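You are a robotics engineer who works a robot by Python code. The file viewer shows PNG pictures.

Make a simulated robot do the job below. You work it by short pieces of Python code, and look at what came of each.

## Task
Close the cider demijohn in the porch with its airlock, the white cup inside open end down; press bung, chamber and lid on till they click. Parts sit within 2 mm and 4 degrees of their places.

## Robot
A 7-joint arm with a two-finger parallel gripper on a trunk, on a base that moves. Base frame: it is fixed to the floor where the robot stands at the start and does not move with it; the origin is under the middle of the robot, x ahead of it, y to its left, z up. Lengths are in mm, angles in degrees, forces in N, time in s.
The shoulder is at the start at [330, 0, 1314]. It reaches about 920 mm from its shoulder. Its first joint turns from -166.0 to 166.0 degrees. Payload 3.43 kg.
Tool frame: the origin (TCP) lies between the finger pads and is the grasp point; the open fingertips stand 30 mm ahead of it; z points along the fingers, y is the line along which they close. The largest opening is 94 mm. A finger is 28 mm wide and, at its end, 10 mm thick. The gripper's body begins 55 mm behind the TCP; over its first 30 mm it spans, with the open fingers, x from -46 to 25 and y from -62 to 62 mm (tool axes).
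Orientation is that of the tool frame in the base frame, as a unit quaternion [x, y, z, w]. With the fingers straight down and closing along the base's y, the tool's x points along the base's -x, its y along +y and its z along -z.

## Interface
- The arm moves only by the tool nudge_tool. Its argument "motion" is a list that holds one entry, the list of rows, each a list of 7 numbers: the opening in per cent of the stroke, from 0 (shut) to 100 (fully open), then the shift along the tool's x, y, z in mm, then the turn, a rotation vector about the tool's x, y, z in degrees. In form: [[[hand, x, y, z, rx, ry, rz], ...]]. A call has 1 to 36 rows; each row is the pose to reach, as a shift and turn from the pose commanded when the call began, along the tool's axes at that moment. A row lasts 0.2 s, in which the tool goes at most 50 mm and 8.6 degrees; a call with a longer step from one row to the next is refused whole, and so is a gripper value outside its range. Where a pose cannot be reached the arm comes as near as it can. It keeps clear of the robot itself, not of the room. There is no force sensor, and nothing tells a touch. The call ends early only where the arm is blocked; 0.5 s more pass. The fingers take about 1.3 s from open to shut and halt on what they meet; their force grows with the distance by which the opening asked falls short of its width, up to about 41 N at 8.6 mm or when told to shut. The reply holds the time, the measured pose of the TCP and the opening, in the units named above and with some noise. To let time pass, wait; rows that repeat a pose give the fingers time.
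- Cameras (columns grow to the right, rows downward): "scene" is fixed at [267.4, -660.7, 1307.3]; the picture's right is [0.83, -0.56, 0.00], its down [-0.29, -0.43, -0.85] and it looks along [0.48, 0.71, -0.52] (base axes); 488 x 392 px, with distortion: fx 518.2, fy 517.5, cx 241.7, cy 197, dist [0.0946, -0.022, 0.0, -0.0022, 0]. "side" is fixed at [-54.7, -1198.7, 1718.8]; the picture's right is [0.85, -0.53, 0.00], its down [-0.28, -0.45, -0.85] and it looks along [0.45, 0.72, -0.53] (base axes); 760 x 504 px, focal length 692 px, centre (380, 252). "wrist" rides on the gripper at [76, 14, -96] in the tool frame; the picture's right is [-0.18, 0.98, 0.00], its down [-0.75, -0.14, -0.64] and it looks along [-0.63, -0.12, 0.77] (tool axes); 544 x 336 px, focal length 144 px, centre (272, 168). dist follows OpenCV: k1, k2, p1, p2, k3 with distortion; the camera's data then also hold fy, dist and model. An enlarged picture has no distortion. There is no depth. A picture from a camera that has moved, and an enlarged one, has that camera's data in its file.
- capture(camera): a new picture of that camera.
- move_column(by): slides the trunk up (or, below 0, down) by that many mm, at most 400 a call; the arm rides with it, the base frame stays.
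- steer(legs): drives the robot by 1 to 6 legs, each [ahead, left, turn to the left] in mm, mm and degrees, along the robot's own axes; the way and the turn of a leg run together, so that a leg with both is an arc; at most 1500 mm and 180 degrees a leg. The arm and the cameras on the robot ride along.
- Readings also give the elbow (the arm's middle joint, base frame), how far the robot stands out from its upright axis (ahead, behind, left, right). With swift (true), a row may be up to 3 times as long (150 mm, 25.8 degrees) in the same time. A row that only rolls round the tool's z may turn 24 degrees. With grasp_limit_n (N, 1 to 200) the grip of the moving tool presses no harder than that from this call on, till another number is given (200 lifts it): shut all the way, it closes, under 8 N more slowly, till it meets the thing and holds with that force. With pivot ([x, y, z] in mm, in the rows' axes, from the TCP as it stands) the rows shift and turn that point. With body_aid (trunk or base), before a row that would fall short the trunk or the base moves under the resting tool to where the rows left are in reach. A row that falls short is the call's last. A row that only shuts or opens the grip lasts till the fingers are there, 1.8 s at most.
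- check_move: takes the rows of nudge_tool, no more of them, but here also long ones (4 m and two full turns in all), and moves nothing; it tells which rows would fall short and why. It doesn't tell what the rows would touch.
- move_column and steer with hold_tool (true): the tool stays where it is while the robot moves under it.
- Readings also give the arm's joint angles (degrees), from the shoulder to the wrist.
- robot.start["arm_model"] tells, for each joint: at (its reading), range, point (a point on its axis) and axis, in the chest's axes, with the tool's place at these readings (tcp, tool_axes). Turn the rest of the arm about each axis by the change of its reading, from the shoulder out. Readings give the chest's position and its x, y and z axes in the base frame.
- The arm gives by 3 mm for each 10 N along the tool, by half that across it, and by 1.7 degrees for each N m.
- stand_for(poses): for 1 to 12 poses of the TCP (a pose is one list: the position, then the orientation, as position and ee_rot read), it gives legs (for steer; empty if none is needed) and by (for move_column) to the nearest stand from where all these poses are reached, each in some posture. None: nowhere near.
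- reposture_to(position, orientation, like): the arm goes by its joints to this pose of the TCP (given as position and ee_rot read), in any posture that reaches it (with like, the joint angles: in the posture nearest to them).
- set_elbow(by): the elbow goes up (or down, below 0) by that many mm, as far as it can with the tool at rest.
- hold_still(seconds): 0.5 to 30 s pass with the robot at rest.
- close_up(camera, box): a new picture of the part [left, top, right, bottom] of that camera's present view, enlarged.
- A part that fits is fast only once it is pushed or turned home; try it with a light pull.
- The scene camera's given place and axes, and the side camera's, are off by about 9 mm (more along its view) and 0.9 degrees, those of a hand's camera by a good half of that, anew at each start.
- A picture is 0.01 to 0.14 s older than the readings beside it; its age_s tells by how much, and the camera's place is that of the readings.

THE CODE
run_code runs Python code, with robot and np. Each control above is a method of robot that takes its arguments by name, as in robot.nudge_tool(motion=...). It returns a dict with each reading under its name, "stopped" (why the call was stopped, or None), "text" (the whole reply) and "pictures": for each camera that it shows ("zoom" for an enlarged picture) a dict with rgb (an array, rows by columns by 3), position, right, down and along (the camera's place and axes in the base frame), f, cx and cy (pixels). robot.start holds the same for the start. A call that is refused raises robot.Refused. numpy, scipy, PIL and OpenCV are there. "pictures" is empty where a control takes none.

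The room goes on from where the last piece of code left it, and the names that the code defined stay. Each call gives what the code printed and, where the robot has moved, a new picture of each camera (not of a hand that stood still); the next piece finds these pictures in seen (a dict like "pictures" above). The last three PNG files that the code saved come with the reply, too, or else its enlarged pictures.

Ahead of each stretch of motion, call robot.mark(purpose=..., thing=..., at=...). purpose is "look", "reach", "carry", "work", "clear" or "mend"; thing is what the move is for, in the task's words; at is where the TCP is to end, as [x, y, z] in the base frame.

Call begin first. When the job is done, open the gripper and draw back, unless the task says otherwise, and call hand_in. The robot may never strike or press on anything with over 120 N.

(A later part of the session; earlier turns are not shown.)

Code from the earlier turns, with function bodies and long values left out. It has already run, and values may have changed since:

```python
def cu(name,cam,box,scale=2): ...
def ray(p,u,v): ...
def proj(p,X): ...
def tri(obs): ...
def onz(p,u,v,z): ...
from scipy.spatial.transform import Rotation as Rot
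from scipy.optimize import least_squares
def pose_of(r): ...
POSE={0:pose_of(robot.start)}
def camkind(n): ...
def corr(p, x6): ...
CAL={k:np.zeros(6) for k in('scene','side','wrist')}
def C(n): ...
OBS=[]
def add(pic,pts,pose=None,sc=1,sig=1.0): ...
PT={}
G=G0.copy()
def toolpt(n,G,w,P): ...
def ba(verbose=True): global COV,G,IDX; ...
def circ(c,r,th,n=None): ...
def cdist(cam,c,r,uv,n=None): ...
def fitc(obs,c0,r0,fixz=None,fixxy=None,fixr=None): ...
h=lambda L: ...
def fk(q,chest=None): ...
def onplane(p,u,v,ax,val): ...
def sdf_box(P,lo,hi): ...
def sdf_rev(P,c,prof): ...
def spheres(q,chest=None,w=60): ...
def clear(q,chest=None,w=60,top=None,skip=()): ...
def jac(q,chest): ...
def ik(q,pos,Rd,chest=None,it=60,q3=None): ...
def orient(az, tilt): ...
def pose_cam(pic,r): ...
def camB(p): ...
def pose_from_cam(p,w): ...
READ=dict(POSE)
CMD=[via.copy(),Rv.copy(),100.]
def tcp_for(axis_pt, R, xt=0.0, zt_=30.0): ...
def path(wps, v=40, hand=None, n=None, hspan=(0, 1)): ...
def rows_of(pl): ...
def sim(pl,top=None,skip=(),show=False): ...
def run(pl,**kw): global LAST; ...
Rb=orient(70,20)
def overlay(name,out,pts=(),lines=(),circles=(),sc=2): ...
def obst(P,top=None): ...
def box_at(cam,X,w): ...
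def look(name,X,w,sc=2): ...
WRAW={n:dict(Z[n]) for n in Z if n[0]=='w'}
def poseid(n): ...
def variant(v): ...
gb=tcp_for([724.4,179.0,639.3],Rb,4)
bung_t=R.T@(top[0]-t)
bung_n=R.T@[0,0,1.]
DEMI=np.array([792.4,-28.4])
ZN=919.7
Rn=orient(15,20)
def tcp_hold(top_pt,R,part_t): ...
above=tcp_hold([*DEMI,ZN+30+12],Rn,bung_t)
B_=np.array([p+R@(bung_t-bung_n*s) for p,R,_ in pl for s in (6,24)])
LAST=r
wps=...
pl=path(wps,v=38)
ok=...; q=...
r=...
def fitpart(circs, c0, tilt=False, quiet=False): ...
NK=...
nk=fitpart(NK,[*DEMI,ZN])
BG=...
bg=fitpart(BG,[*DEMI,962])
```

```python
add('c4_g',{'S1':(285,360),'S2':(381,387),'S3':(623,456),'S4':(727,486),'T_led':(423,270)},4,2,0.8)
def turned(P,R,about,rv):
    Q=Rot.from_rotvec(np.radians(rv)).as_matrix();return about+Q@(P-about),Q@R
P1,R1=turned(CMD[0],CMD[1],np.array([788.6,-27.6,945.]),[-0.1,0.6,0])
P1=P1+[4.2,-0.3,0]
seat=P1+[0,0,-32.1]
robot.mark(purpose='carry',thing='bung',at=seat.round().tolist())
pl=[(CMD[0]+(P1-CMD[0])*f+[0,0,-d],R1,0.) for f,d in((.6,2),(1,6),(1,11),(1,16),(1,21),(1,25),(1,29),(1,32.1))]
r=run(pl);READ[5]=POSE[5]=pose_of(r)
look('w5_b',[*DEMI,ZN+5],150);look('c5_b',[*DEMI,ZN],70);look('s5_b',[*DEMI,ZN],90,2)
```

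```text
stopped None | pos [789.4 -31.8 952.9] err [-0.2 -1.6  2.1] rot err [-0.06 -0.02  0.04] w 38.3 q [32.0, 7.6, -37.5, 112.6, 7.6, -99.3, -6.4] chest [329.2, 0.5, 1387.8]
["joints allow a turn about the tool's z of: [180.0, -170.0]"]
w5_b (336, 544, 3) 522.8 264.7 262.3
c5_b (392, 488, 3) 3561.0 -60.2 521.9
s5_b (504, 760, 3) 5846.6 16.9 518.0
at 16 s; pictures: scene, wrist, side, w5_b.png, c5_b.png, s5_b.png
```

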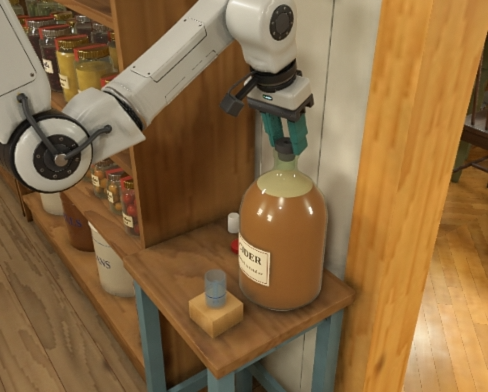

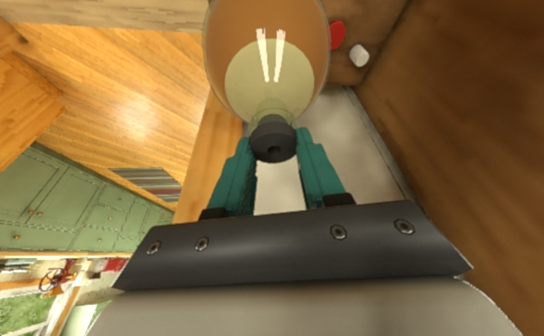

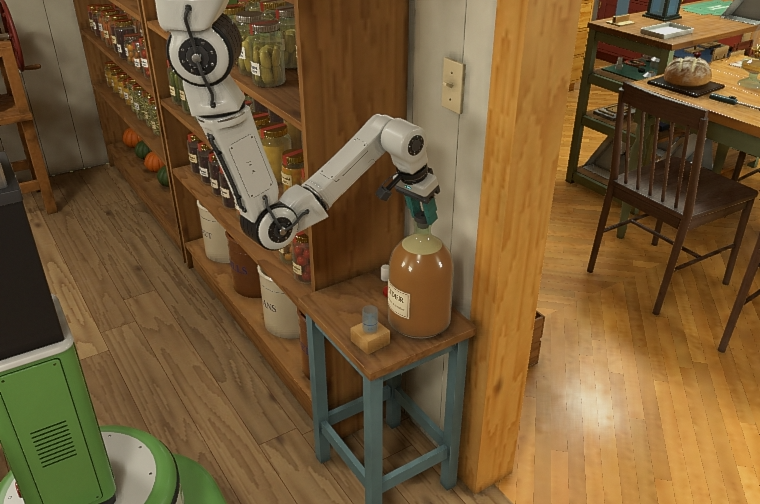

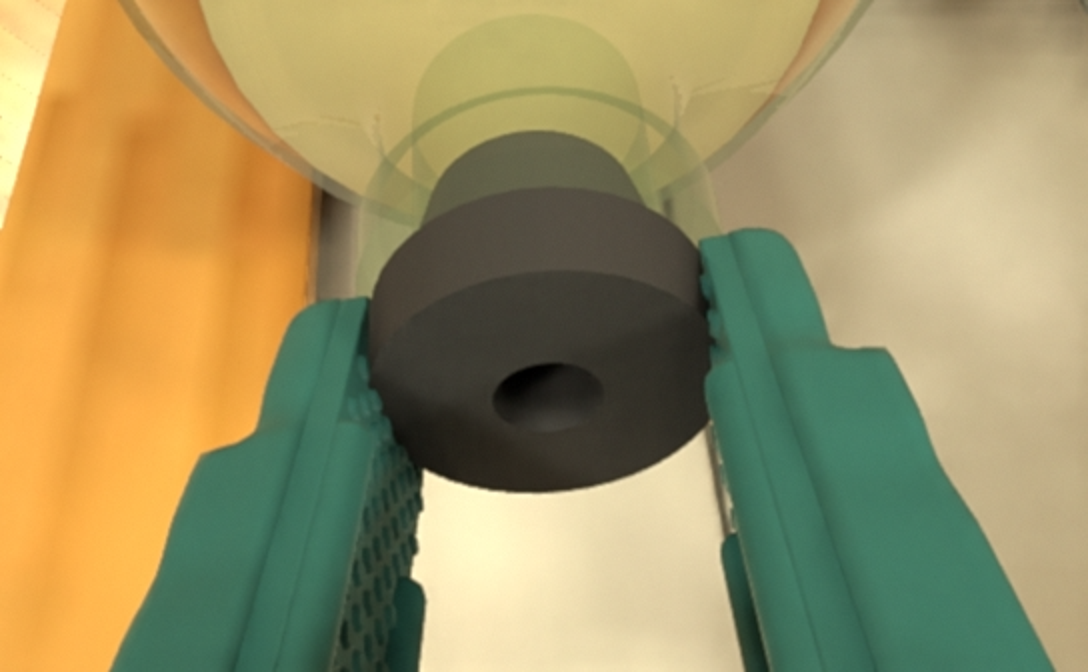

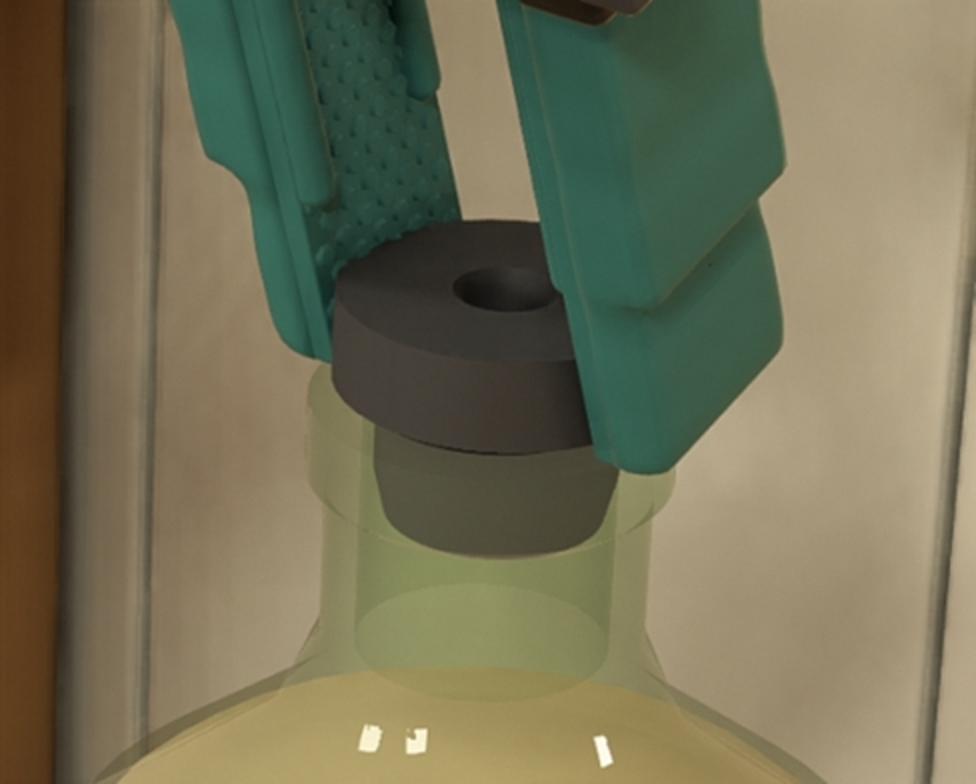

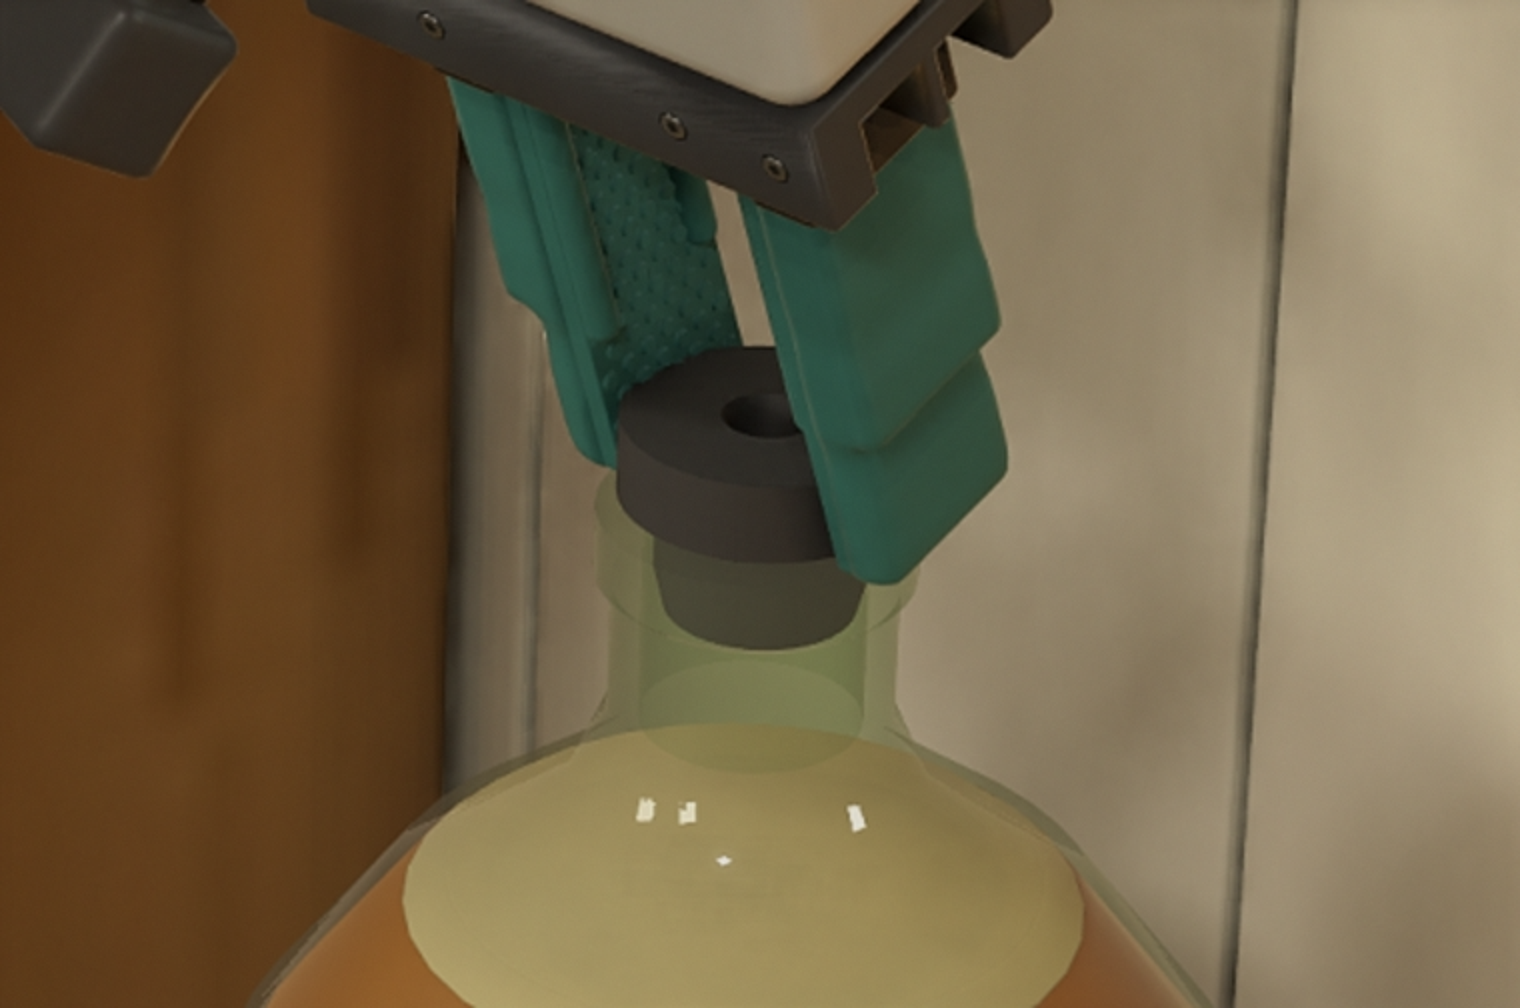

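```python
variant('B');ba(False)
NK5={'out':(0,23.1,[('c5_b',h([(307,400),(675,478)][:1]))],.01,.05),
 'bot':(-33.7,16.1,[('c5_b',h([(355,640),(609,646),(482,583),(482,701)])),('s5_b',h([(640,714),(861,717),(751,660),(751,773)])),('w5_b',h([(530,15),(413,115),(646,125)]))],.01,1)}
nk5=fitpart(NK5,nk[0])
BG5={'top':(0,21,[('w5_b',h([(545,270),(445,294),(645,285),(372,368),(540,492),(435,474),(665,459)])),('c5_b',h([(336,290),(505,219),(505,360),(400,233),(400,344)])),('s5_b',h([(619,412),(760,346),(768,487),(665,366),(675,469)]))]),
    'hole':(0,6.5,[('w5_b',h([(493,399),(603,393),(548,362),(548,432)])),('c5_b',h([(453,289),(508,267),(508,311)])),('s5_b',h([(722,414),(768,393),(768,437)]))],.01,2),
    'fl':(-12.2,21,[('w5_b',h([(540,187),(425,226),(650,207)])),('c5_b',h([(332,378),(505,453),(380,427)])),('s5_b',h([(617,490),(768,563),(660,541)]))]),
    'bot':(-30,13.7,[('w5_b',h([(540,130),(475,145),(600,146)])),('c5_b',h([(496,558),(430,549),(560,549)])),('s5_b',h([(762,650),(700,638),(822,637)]))])}
bg5=fitpart(BG5,[*DEMI,933]);bg5t=fitpart(BG5,[*DEMI,933],tilt=True)
p=WRAW['w5_b'];print(pose_from_cam(p,38)[0],READ[5][0],pose_from_cam(WRAW['w4_b'],38)[0],READ[4][0])
```

```text
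c [792.16 -29.03 918.44] sd [0.41 0.43 0.38] tilt deg [-0.  0.] {'out': (-0.0, 23.11), 'bot': (-33.7, 16.01)} rms 1.24
c [792.28 -30.36 933.97] sd [0.28 0.17 0.19] tilt deg [ 0. -0.] {'top': (-0.0, 20.66), 'hole': (0.0, 6.5), 'fl': (-12.23, 20.55), 'bot': (-30.82, 12.39)} rms 1.21
c [792.28 -30.39 933.98] sd [0.36 0.22 0.24] tilt deg [ 0.19 -0.23] {'top': (-0.0, 20.65), 'hole': (0.0, 6.5), 'fl': (-12.25, 20.52), 'bot': (-30.9, 12.28)} rms 1.19
[788.35 -30.25 953.21] [789.4 -31.8 952.9] [783.99 -29.59 982.19] [783.4 -29.1 982.5]
at 16 s; pictures: none, as the robot has not moved
```

```python
add('s5_b',{'S2':(431,25),'S3':(674,125),'S4':(774,168)},5,2,1)
for v in 'BA':
    variant(v);ba(False);print(v,CAL)
    rr=[]
    for pic,n,u,v_,ps,sig in OBS:
        if n[0]=='S' and pic[0]!='w':
            t,R,w=POSE[ps];rr.append((pic,proj(C(pic),t+R@toolpt(n,G,w,PT))-[u,v_]))
    print({k:np.mean([r_[1] for r_ in rr if r_[0]==k],0).round(1).tolist() for k in dict(rr)})
    nk=fitpart(NK,[*DEMI,ZN]);bg=fitpart(BG,[*DEMI,962],tilt=True);nk5=fitpart(NK5,nk[0]);bg5t=fitpart(BG5,[*DEMI,933],tilt=True)
```

```text
B {'scene': array([ 1.33, -3.25, 17.75,  0.59,  0.29, -0.05]), 'side': array([ 2.19,  6.17, -4.89,  0.52, -0.13, -0.21]), 'wrist': array([-3.19, -2.62, 14.19, -0.15,  0.33, -0.06])}
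{'c_scr0': [0.2, -0.0], 's_scr0': [0.0, -0.5], 'c1_grip': [-0.2, -0.6], 's1_grip': [-1.2, -0.2], 'c2_grip': [0.4, 1.4], 'c3_grip': [0.6, -1.4], 's3_grip': [0.2, -1.2], 's4_b': [-1.5, 0.4], 'c4_g': [-0.6, 0.5], 's5_b': [5.7, 2.9]}
c [793.03 -27.89 917.83] sd [0.16 0.14 0.17] tilt deg [-0. -0.] {'out': (0.0, 23.12), 'in': (-0.0, 16.01), 'bot': (-33.77, 16.11)} rms 0.83
c [788.58 -27.63 962.34] sd [0.26 0.15 0.17] tilt deg [-0.87 -0.35] {'top': (-0.0, 20.84), 'hole': (0.0, 6.42), 'fl': (-12.13, 20.78), 'bot': (-30.17, 13.64)} rms 0.51
c [792.05 -29.17 918.54] sd [0.42 0.44 0.38] tilt deg [-0.  0.] {'out': (-0.0, 23.11), 'bot': (-33.7, 16.02)} rms 1.21
c [792.16 -30.54 934.1 ] sd [0.33 0.2  0.22] tilt deg [ 0.12 -0.27] {'top': (-0.0, 20.62), 'hole': (0.0, 6.46), 'fl': (-12.27, 20.49), 'bot': (-30.81, 12.44)} rms 1.13
A {'scene': array([ 1.45, -8.64, 18.57,  0.31,  0.31, -0.  ]), 'side': array([ 2.92, -1.7 , -2.23,  0.28, -0.15, -0.29]), 'wrist': array([-2.63, -1.07, 13.2 ,  0.05, -0.06, -0.11])}
{'c_scr0': [-0.1, -0.0], 's_scr0': [0.2, 0.2], 'c1_grip': [0.1, 1.1], 's1_grip': [0.5, 0.5], 'c2_grip': [1.2, 0.1], 'c3_grip': [-0.9, 0.2], 's3_grip': [-0.5, 0.4], 's4_b': [1.3, 0.3], 'c4_g': [0.4, -0.6], 's5_b': [-1.3, -1.2]}
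c [792.37 -29.01 919.48] sd [0.16 0.14 0.17] tilt deg [-0.  0.] {'out': (-0.0, 23.03), 'in': (0.0, 15.87), 'bot': (-33.76, 15.99)} rms 0.84
c [788.37 -28.46 963.7 ] sd [0.28 0.17 0.18] tilt deg [-0.56 -0.01] {'top': (-0.0, 20.87), 'hole': (0.0, 6.48), 'fl': (-12.07, 20.78), 'bot': (-30.22, 13.45)} rms 0.64
c [792.63 -28.69 919.  ] sd [0.34 0.38 0.32] tilt deg [-0. -0.] {'out': (-0.0, 23.1), 'bot': (-33.7, 16.07)} rms 0.86
c [793.18 -29.2  934.16] sd [0.28 0.15 0.18] tilt deg [0.13 0.31] {'top': (-0.0, 20.88), 'hole': (0.0, 6.51), 'fl': (-12.18, 20.87), 'bot': (-29.83, 14.04)} rms 0.59
at 16 s; pictures: none, as the robot has not moved
```

```python
def true_pose():
    p=robot.capture(camera='wrist')['pictures']['wrist'];return pose_from_cam(p,LAST['width'])
def note_pose(k):
    READ[k]=pose_of(LAST);POSE[k]=true_pose();t,R,_=POSE[k]
    print('true',t.round(2),'true-cmd',(t-CMD[0]).round(2),'rot',np.degrees(Rot.from_matrix(R@CMD[1].T).as_rotvec()).round(2))
f15=np.array([np.cos(np.radians(15)),np.sin(np.radians(15)),0])
pd=np.array([0,0,-1.])+0.1*f15
robot.mark(purpose='work',thing='bung',at=(seat+pd*2).round().tolist())
pl=[(seat+pd*d+[0,0.3,0],R1,0.) for d in (2,4,6,7.5,8.5)]
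r=run(pl);note_pose(6)
look('w6_b',[*DEMI,ZN+5],150);look('c6_b',[*DEMI,ZN],70)
```

```text
stopped None | pos [789.4 -31.8 952.9] err [-1.1 -2.2 10.6] rot err [-0.06 -0.02  0.04] w 38.3 q [31.9, 7.7, -37.4, 112.4, 7.7, -99.2, -6.4] chest [328.1, 0.5, 1387.3]
["joints allow a turn about the tool's z of: [180.0, -170.0]"]
true [788.38 -30.25 953.19] true-cmd [-2.09 -0.61 10.87] rot [-0.03  0.14 -0.2 ]
w6_b (336, 544, 3) 520.8 261.2 263.7
c6_b (392, 488, 3) 3619.9 -65.3 523.7
at 18 s; pictures: scene, wrist, side, w6_b.png, c6_b.png
```

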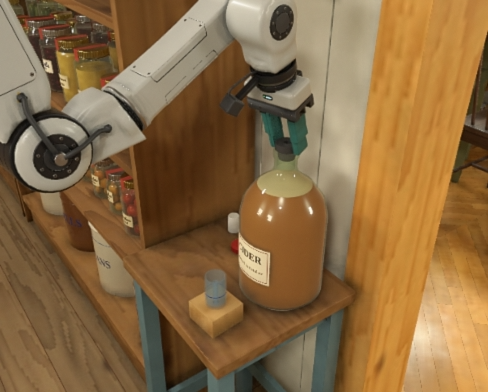

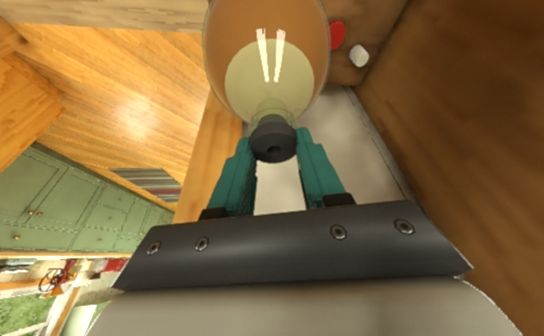

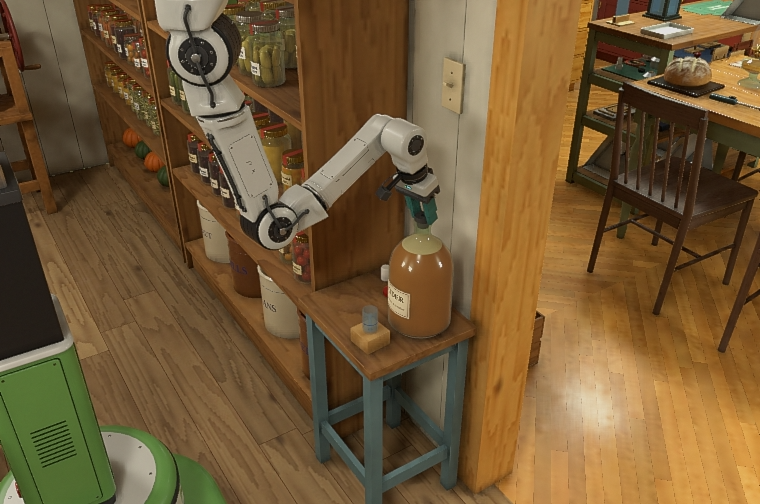

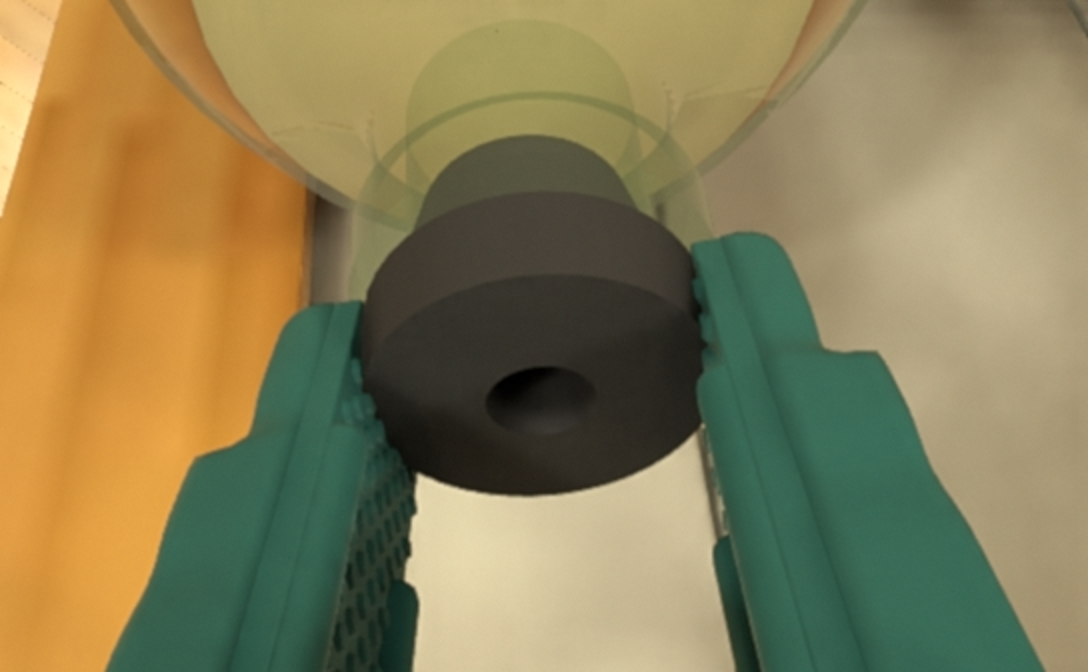

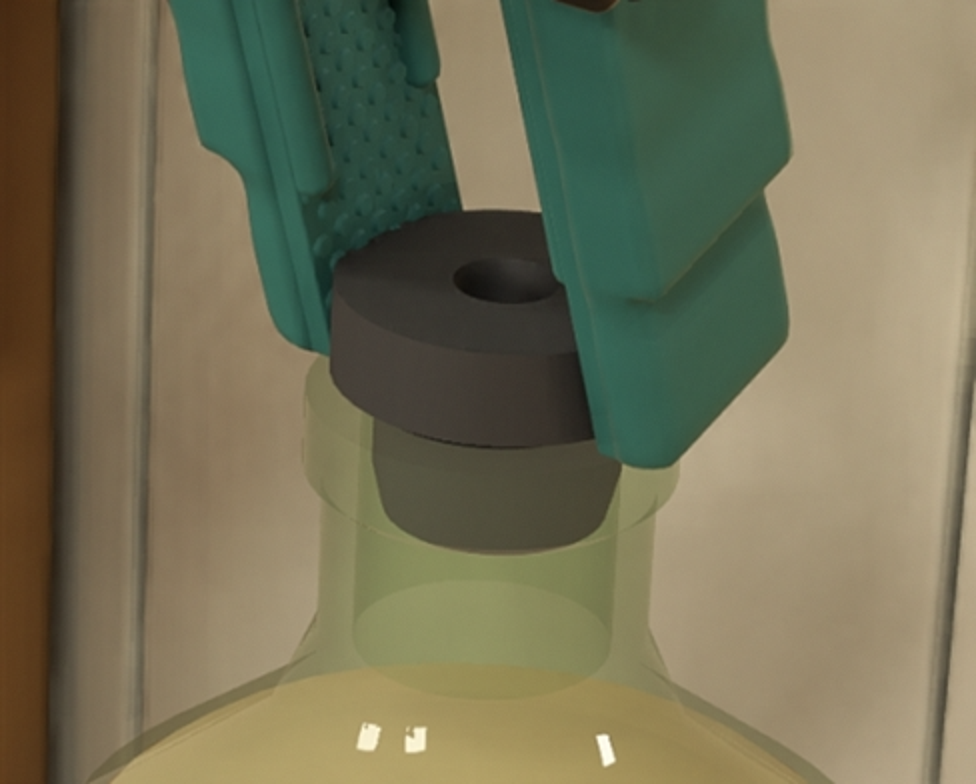

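```python
robot.mark(purpose='mend',thing='bung',at=(seat+[0,0,6]).round().tolist())
pl=[(seat+pd*3,R1,0.),(seat+[0,0,2.0],R1,0.),(seat+[0,0,2.0],R1,50.),(seat+[0,0,4.5],R1,50.),(seat+[0,0,6.3],R1,50.)]
r=run(pl);note_pose(7)
look('w7_b',[*DEMI,ZN+5],150);look('c7_b',[*DEMI,ZN],70);look('s7_b',[*DEMI,ZN],90,2)
```

```text
stopped None | pos [790.8 -31.5 958.4] err [ 1.2 -1.3  1.3] rot err [-0.08  0.09  0.05] w 47.0 q [31.7, 8.1, -37.2, 113.0, 7.9, -100.1, -6.1] chest [329.9, -0.8, 1388.7]
["joints allow a turn about the tool's z of: [180.0, -170.0]"]
true [789.15 -29.36 957.  ] true-cmd [-0.49  0.79 -0.12] rot [-0.01  0.13 -0.05]
w7_b (336, 544, 3) 520.8 264.8 278.2
c7_b (392, 488, 3) 3619.9 -65.3 523.7
s7_b (504, 760, 3) 5846.6 16.9 518.0
at 19 s; pictures: scene, wrist, side, w7_b.png, c7_b.png, s7_b.png
```

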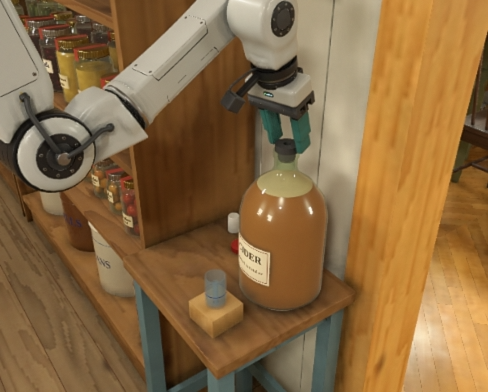

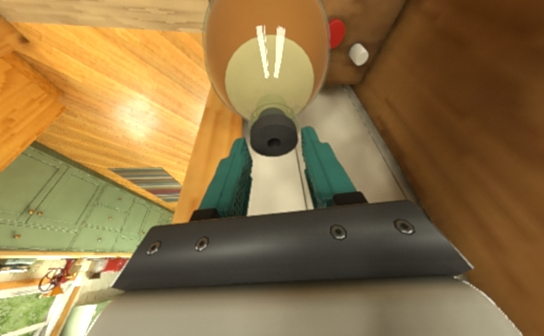

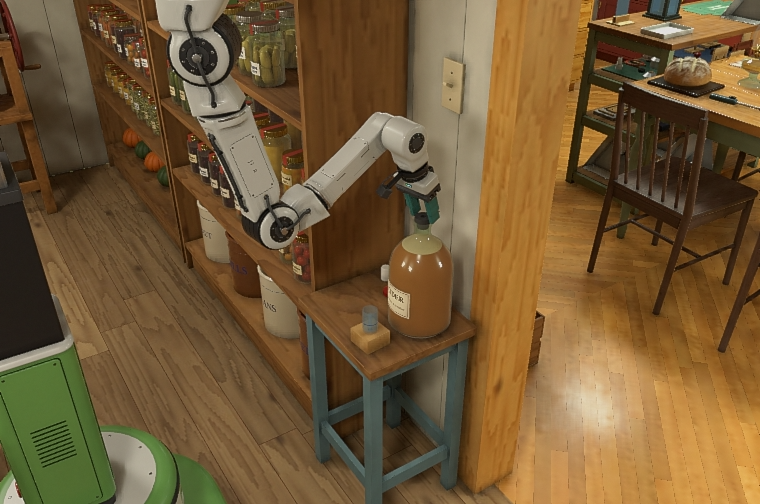

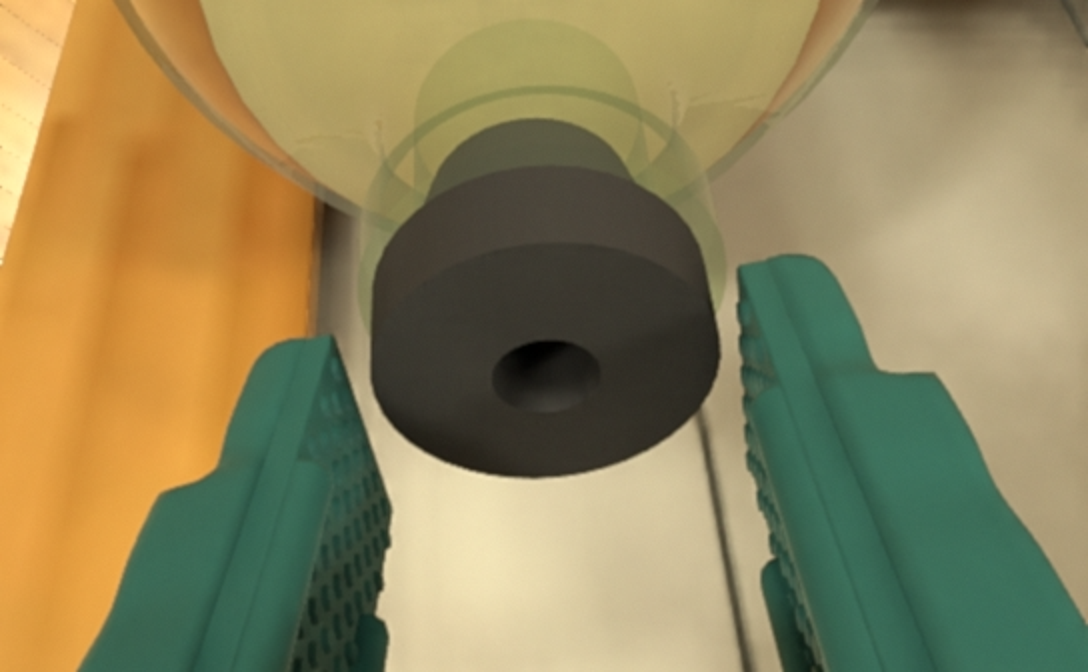

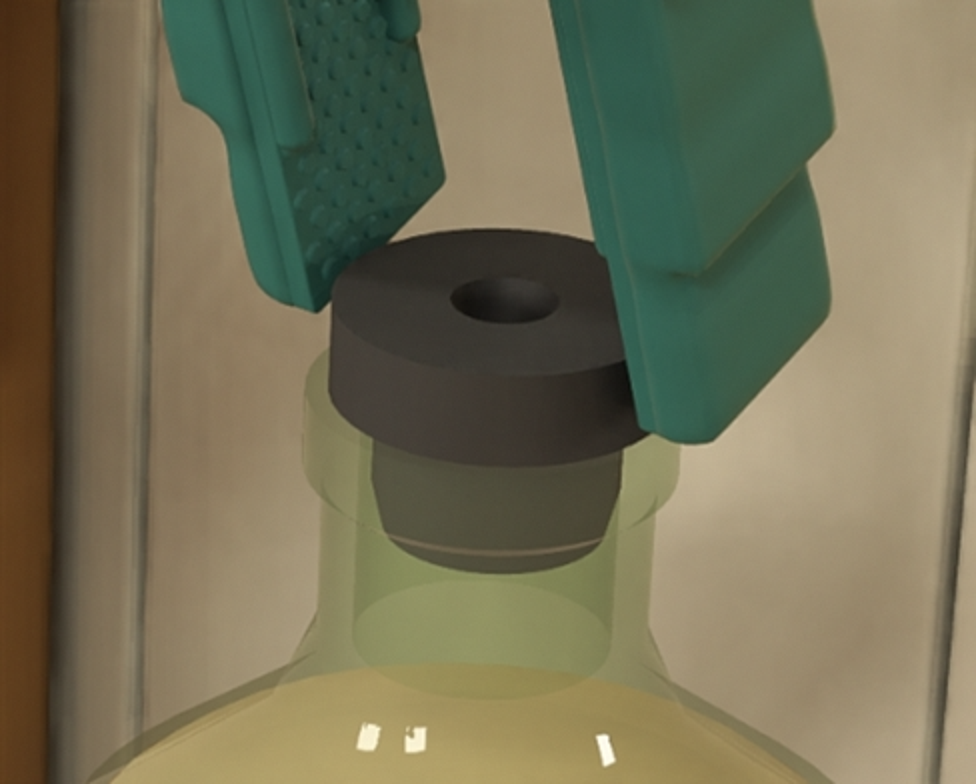

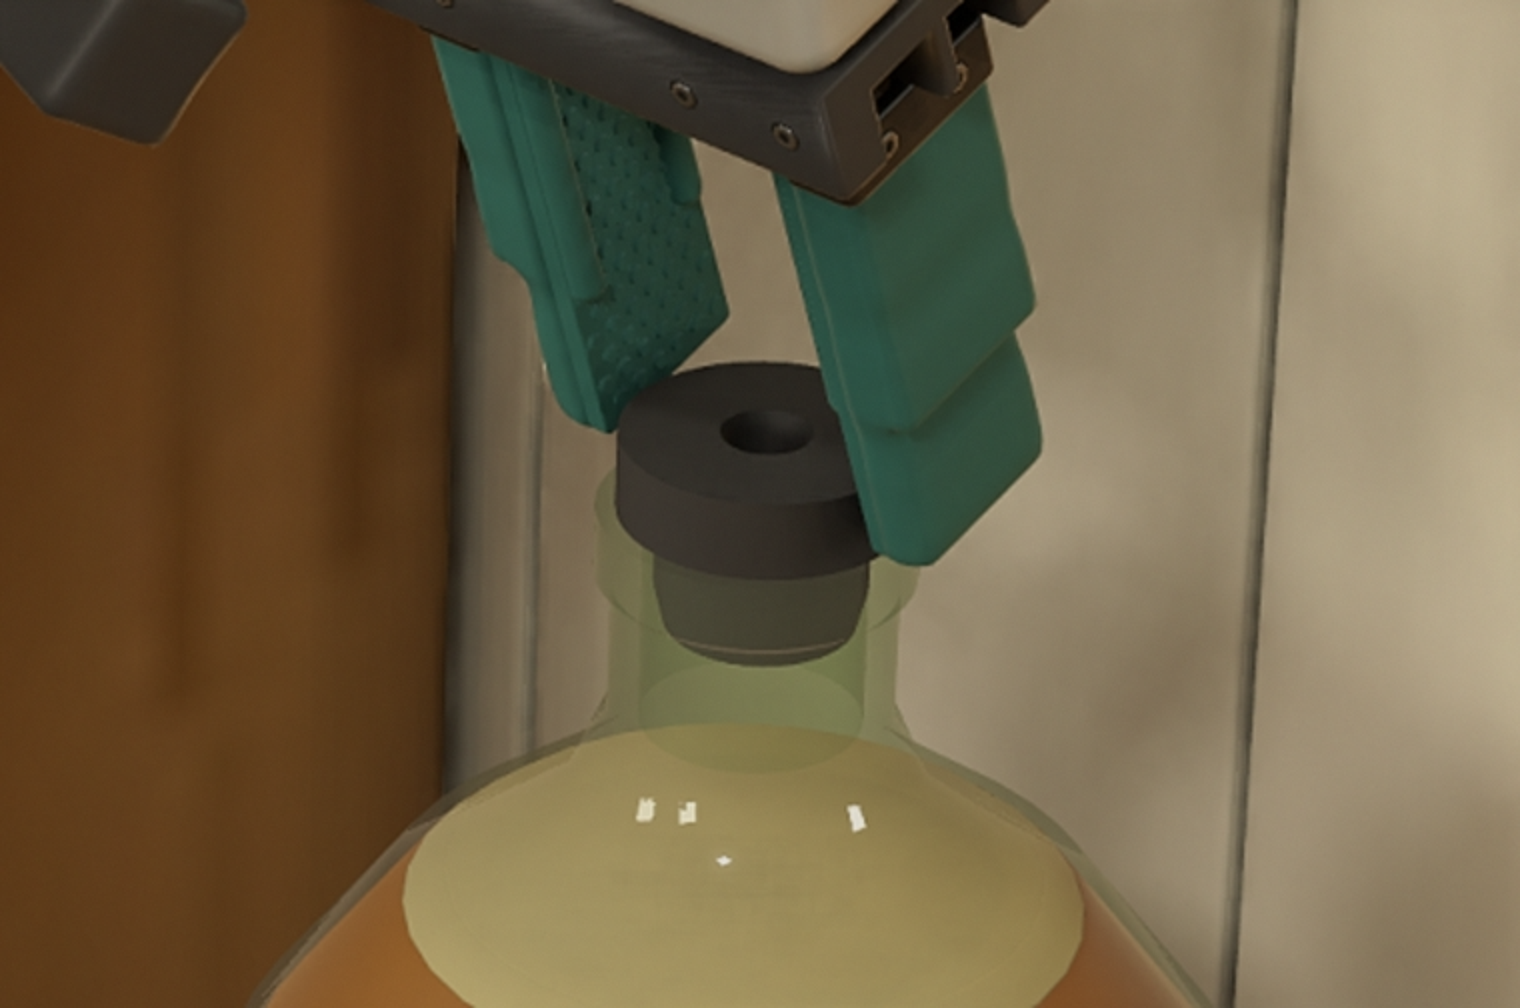

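```python
add('s7_b',{'S3':(684,94),'S4':(785,135)},7,2,1)
variant('A');ba(False)
NK7={'out':(0,23.05,[('c4_b',NK['out'][2][0][1]),('s4_b',NK['out'][2][1][1]),('w7_b',h([(359,275),(725,262)]))],.01,1),
 'in':(0,16,NK['in'][2][:2],.01,2),
 'bot':(-33.7,16,[('c7_b',h([(352,638),(610,643),(481,580),(481,699)])),('s7_b',h([(640,714),(861,717),(751,660),(751,773)])),('w7_b',h([(525,19),(414,115),(637,115)]))],2,1)}
nk7=fitpart(NK7,nk[0])
BG7={'top':(0,21,[('w7_b',h([(545,242),(445,266),(645,259),(372,380),(719,352),(540,478),(435,457),(660,445)])),('c7_b',h([(331,301),(500,228),(505,374),(400,241),(400,358)])),('s7_b',h([(617,430),(765,361),(768,505),(665,380),(675,487)]))]),
    'hole':(0,6.5,[('w7_b',h([(491,377),(601,373),(546,339),(546,412)])),('c7_b',h([(450,300),(559,300),(505,277),(505,323)])),('s7_b',h([(720,431),(813,431),(767,409),(767,454)]))],.01,2),
    'fl':(-12.2,21,[('w7_b',h([(540,165),(428,201),(640,185)])),('c7_b',h([(329,392),(505,466),(375,441)])),('s7_b',h([(616,508),(768,580),(660,559)]))]),
    'bot':(-30,13.7,[('w7_b',h([(535,118),(475,132),(595,134)])),('c7_b',h([(495,574),(430,564),(560,564)])),('s7_b',h([(762,666),(700,654),(822,654)]))])}
bg7=fitpart(BG7,[*DEMI,931]);t,R,_=POSE[7];print('bung in tool',R.T@(bg7[0]-t),'offset from neck',bg7[0]-nk7[0])
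```

```text
c [793.06 -27.92 918.67] sd [0.19 0.17 0.19] tilt deg [-0.  0.] {'out': (-0.0, 23.1), 'in': (0.0, 16.01), 'bot': (-34.08, 16.02)} rms 0.87
c [793.37 -28.2  930.73] sd [0.25 0.15 0.18] tilt deg [-0.  0.] {'top': (-0.0, 20.91), 'hole': (0.0, 6.65), 'fl': (-11.95, 21.19), 'bot': (-29.23, 14.86)} rms 1.16
bung in tool [ 4.54 -0.   26.25] offset from neck [ 0.31 -0.29 12.06]
at 19 s; pictures: none, as the robot has not moved
```

```python
g2=CMD[0]+[0,0,-1.7]
robot.mark(purpose='work',thing='bung',at=g2.round().tolist())
cen=np.array([-1.0,0.6,0])
pl=[(g2,R1,50.),(g2,R1,0.),(g2+cen,R1,0.)]+[(g2+cen+pd*d,R1,0.) for d in (2.5,5,7.5,9.5)]
r=run(pl);note_pose(8)
look('w8_b',[*DEMI,ZN+5],150);look('c8_b',[*DEMI,ZN],70)
```

```text
stopped None | pos [789.7 -29.1 955.4] err [0.1 0.2 9.5] rot err [-0.08  0.09  0.05] w 37.9 q [31.5, 7.9, -37.1, 112.7, 7.7, -99.7, -6.2] chest [329.6, -0.6, 1387.7]
["joints allow a turn about the tool's z of: [180.0, -170.0]"]
true [788.12 -30.36 955.27] true-cmd [-1.44 -1.05  9.35] rot [-0.04  0.09 -0.14]
w8_b (336, 544, 3) 522.8 261.1 269.5
c8_b (392, 488, 3) 3619.9 -65.3 523.7
at 21 s; pictures: scene, wrist, side, w8_b.png, c8_b.png
```

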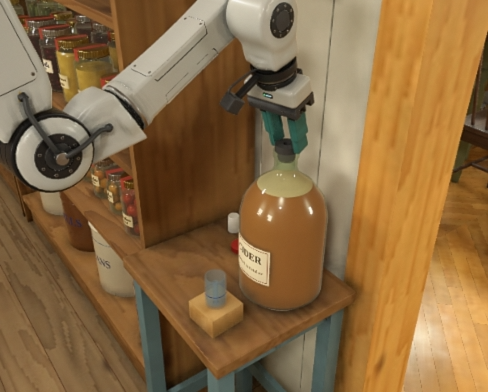

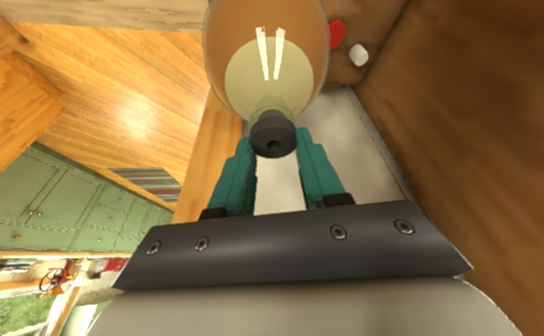

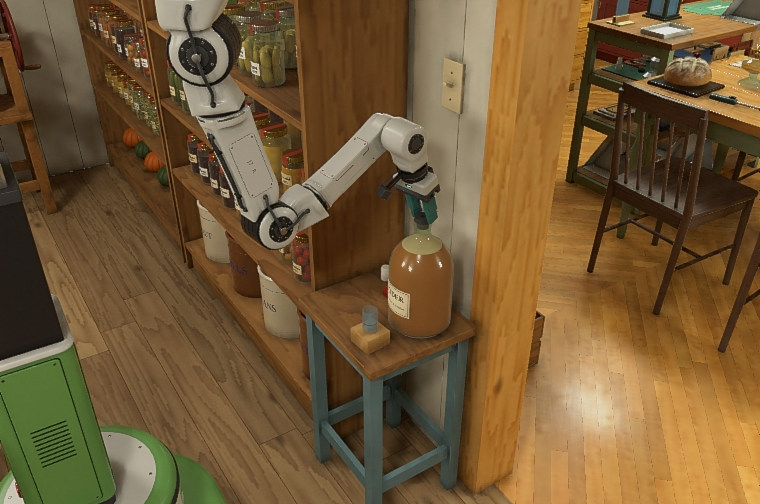

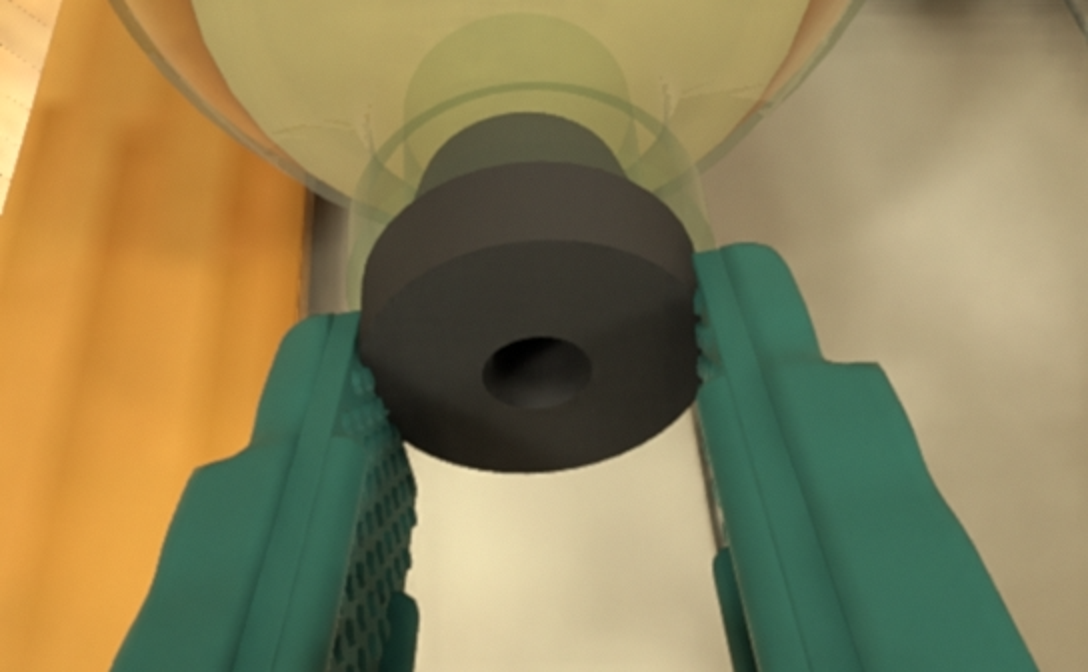

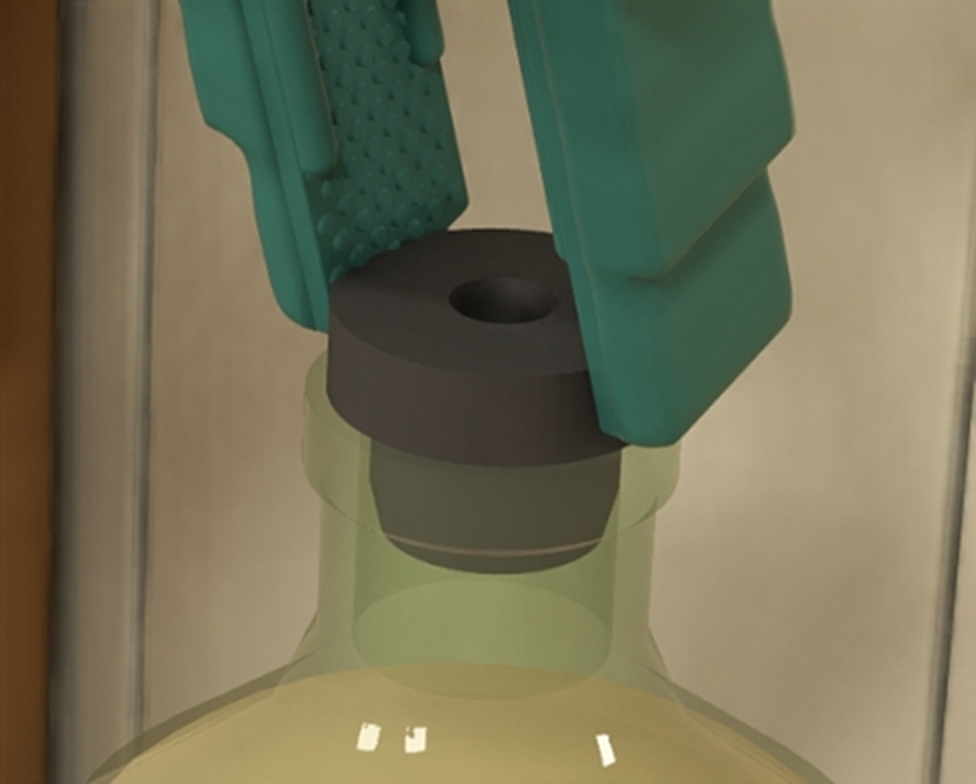

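```python
base=np.array([788.7,-30.3,955.4])
robot.mark(purpose='work',thing='bung',at=(base+[0,0,2]).round().tolist())
pl=[(base+pd*d,R1,0.) for d in (5,1,-1.2,-2.3)]
r=run(pl);note_pose(9)
look('c9_b',[*DEMI,ZN],70)
```

```text
stopped None | pos [789.6 -31.3 957.1] err [ 1.1 -0.9 -0.6] rot err [-0.08  0.09  0.05] w 37.9 q [31.5, 7.9, -36.9, 113.2, 7.8, -100.2, -6.2] chest [330.7, -0.2, 1387.7]
["joints allow a turn about the tool's z of: [180.0, -170.0]"]
true [788.32 -31.5  956.76] true-cmd [-0.16 -1.14 -0.94] rot [-0.03  0.21 -0.28]
c9_b (392, 488, 3) 3619.9 -65.3 523.7
at 23 s; pictures: scene, wrist, side, c9_b.png
```

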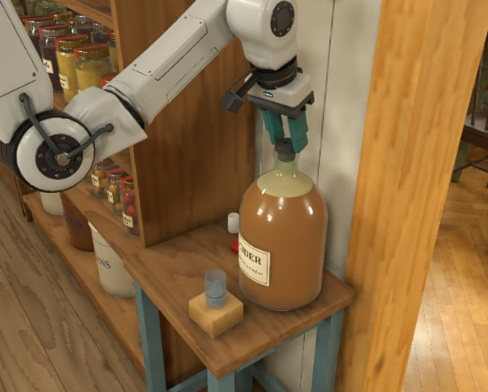

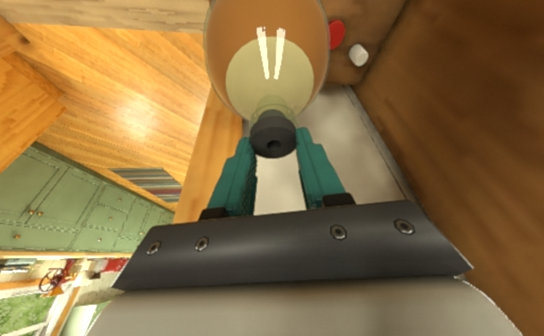

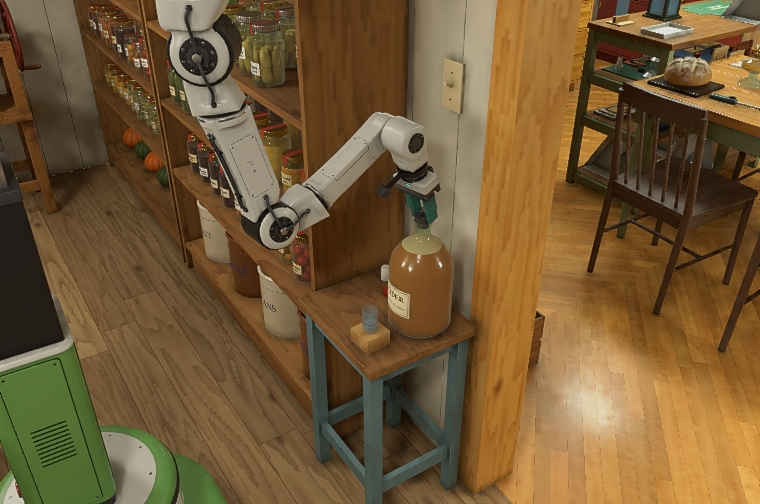

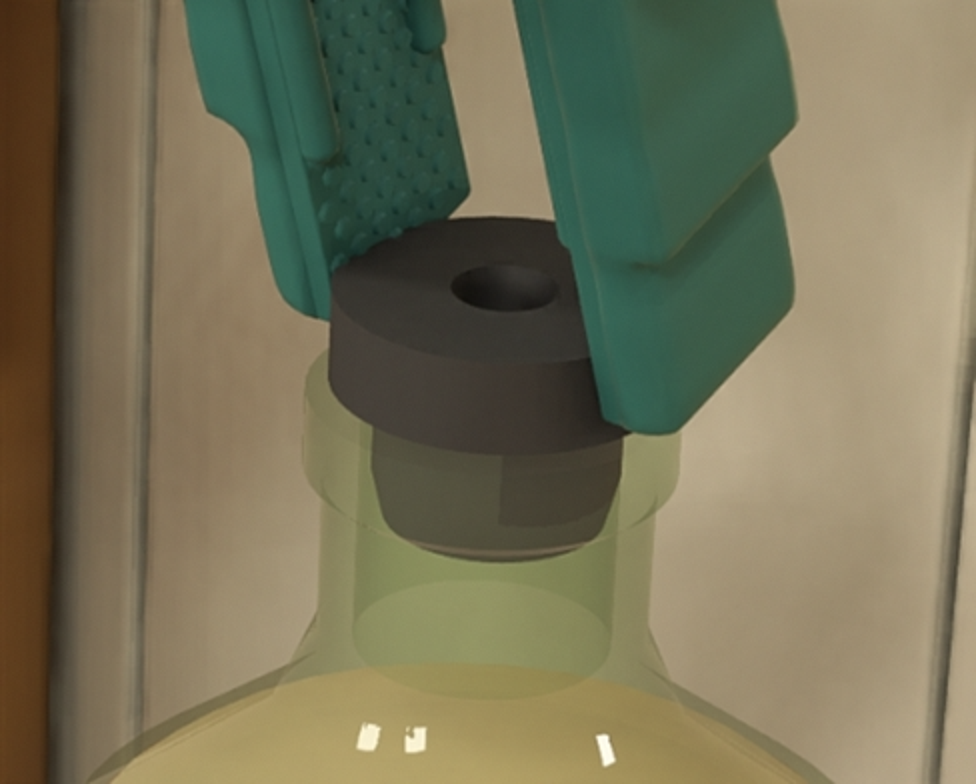

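```python
look('w9_b',[*DEMI,ZN-2],110);look('s9_b',[*DEMI,ZN],70,2)
variant('A')
```

```text
w9_b (336, 544, 3) 712.3 257.2 340.9
s9_b (504, 760, 3) 7424.5 -81.1 589.8
at 23 s; pictures: w9_b.png, s9_b.png
```

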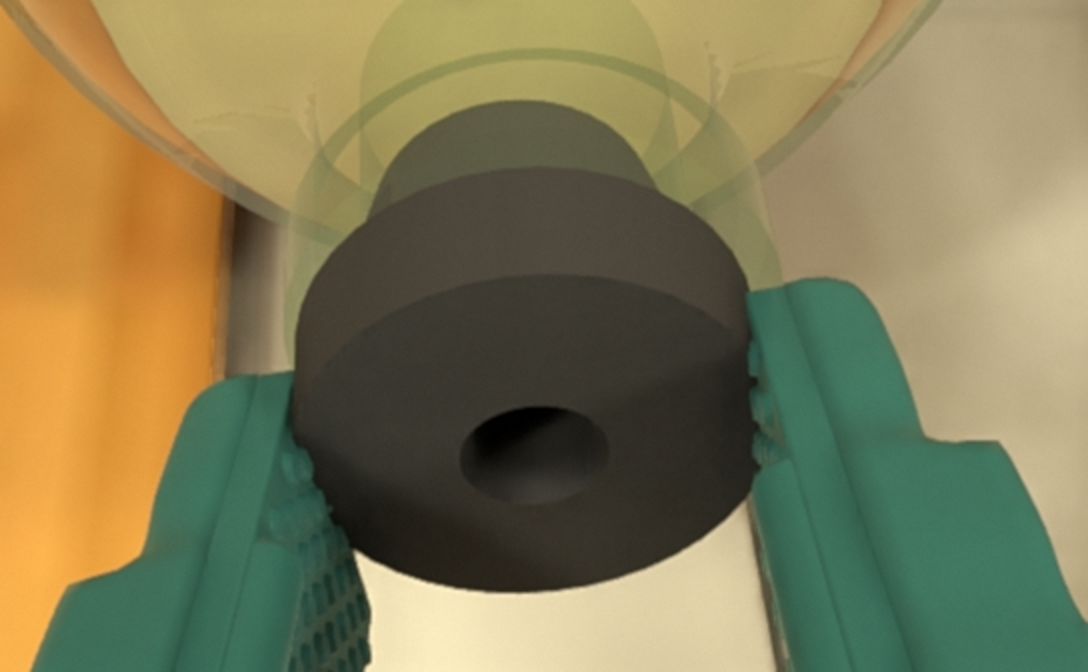

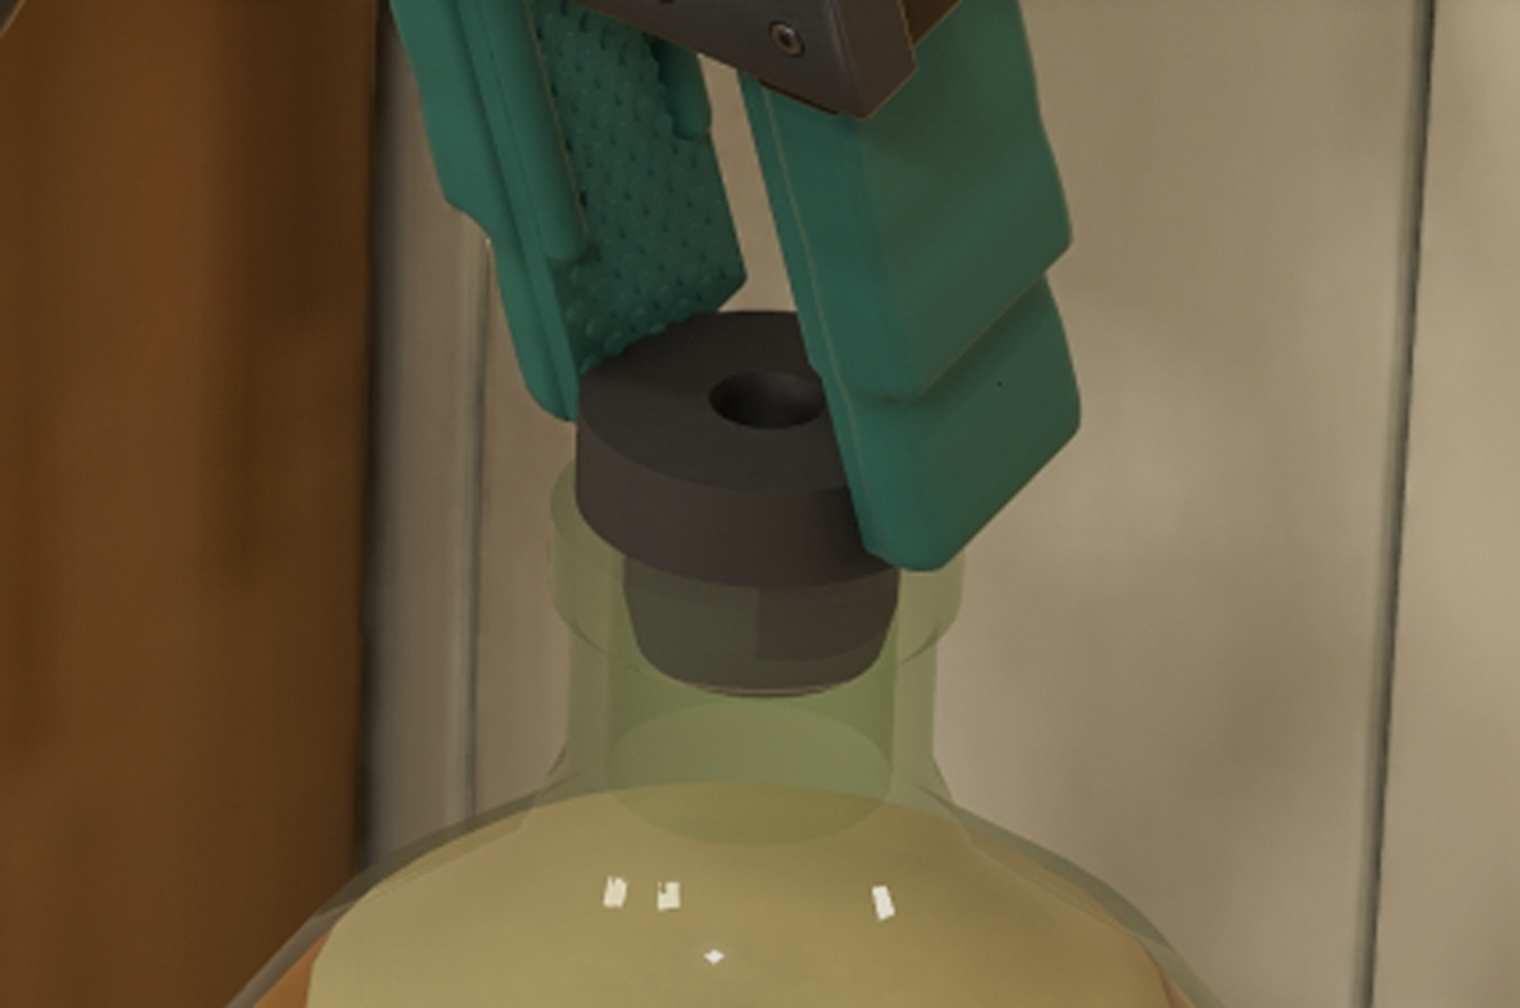

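```python
b2=CMD[0]+[-0.8,1.2,0]
robot.mark(purpose='work',thing='bung',at=(b2+[0,0,-2.5]).round().tolist())
pl=[(b2,R1,0.),(b2+[0,0,-1],R1,0.),(b2+[0,0,-2.5],R1,0.)]
r=run(pl);note_pose(10)
look('c10_b',[*DEMI,ZN],70);look('w10_b',[*DEMI,ZN-2],110)
```

```text
stopped None | pos [787.3 -30.  955.4] err [-0.4 -0.8  0.2] rot err [-0.06 -0.02  0.04] w 37.9 q [31.4, 7.5, -37.0, 113.2, 7.5, -99.9, -6.3] chest [330.8, -0.1, 1387.7]
["joints allow a turn about the tool's z of: [180.0, -170.0]"]
true [786.77 -29.18 955.41] true-cmd [-0.91 -0.02  0.21] rot [-0.1  -0.04 -0.12]
c10_b (392, 488, 3) 3619.9 -65.3 523.7
w10_b (336, 544, 3) 712.3 267.1 331.1
at 23 s; pictures: scene, wrist, side, c10_b.png, w10_b.png
```

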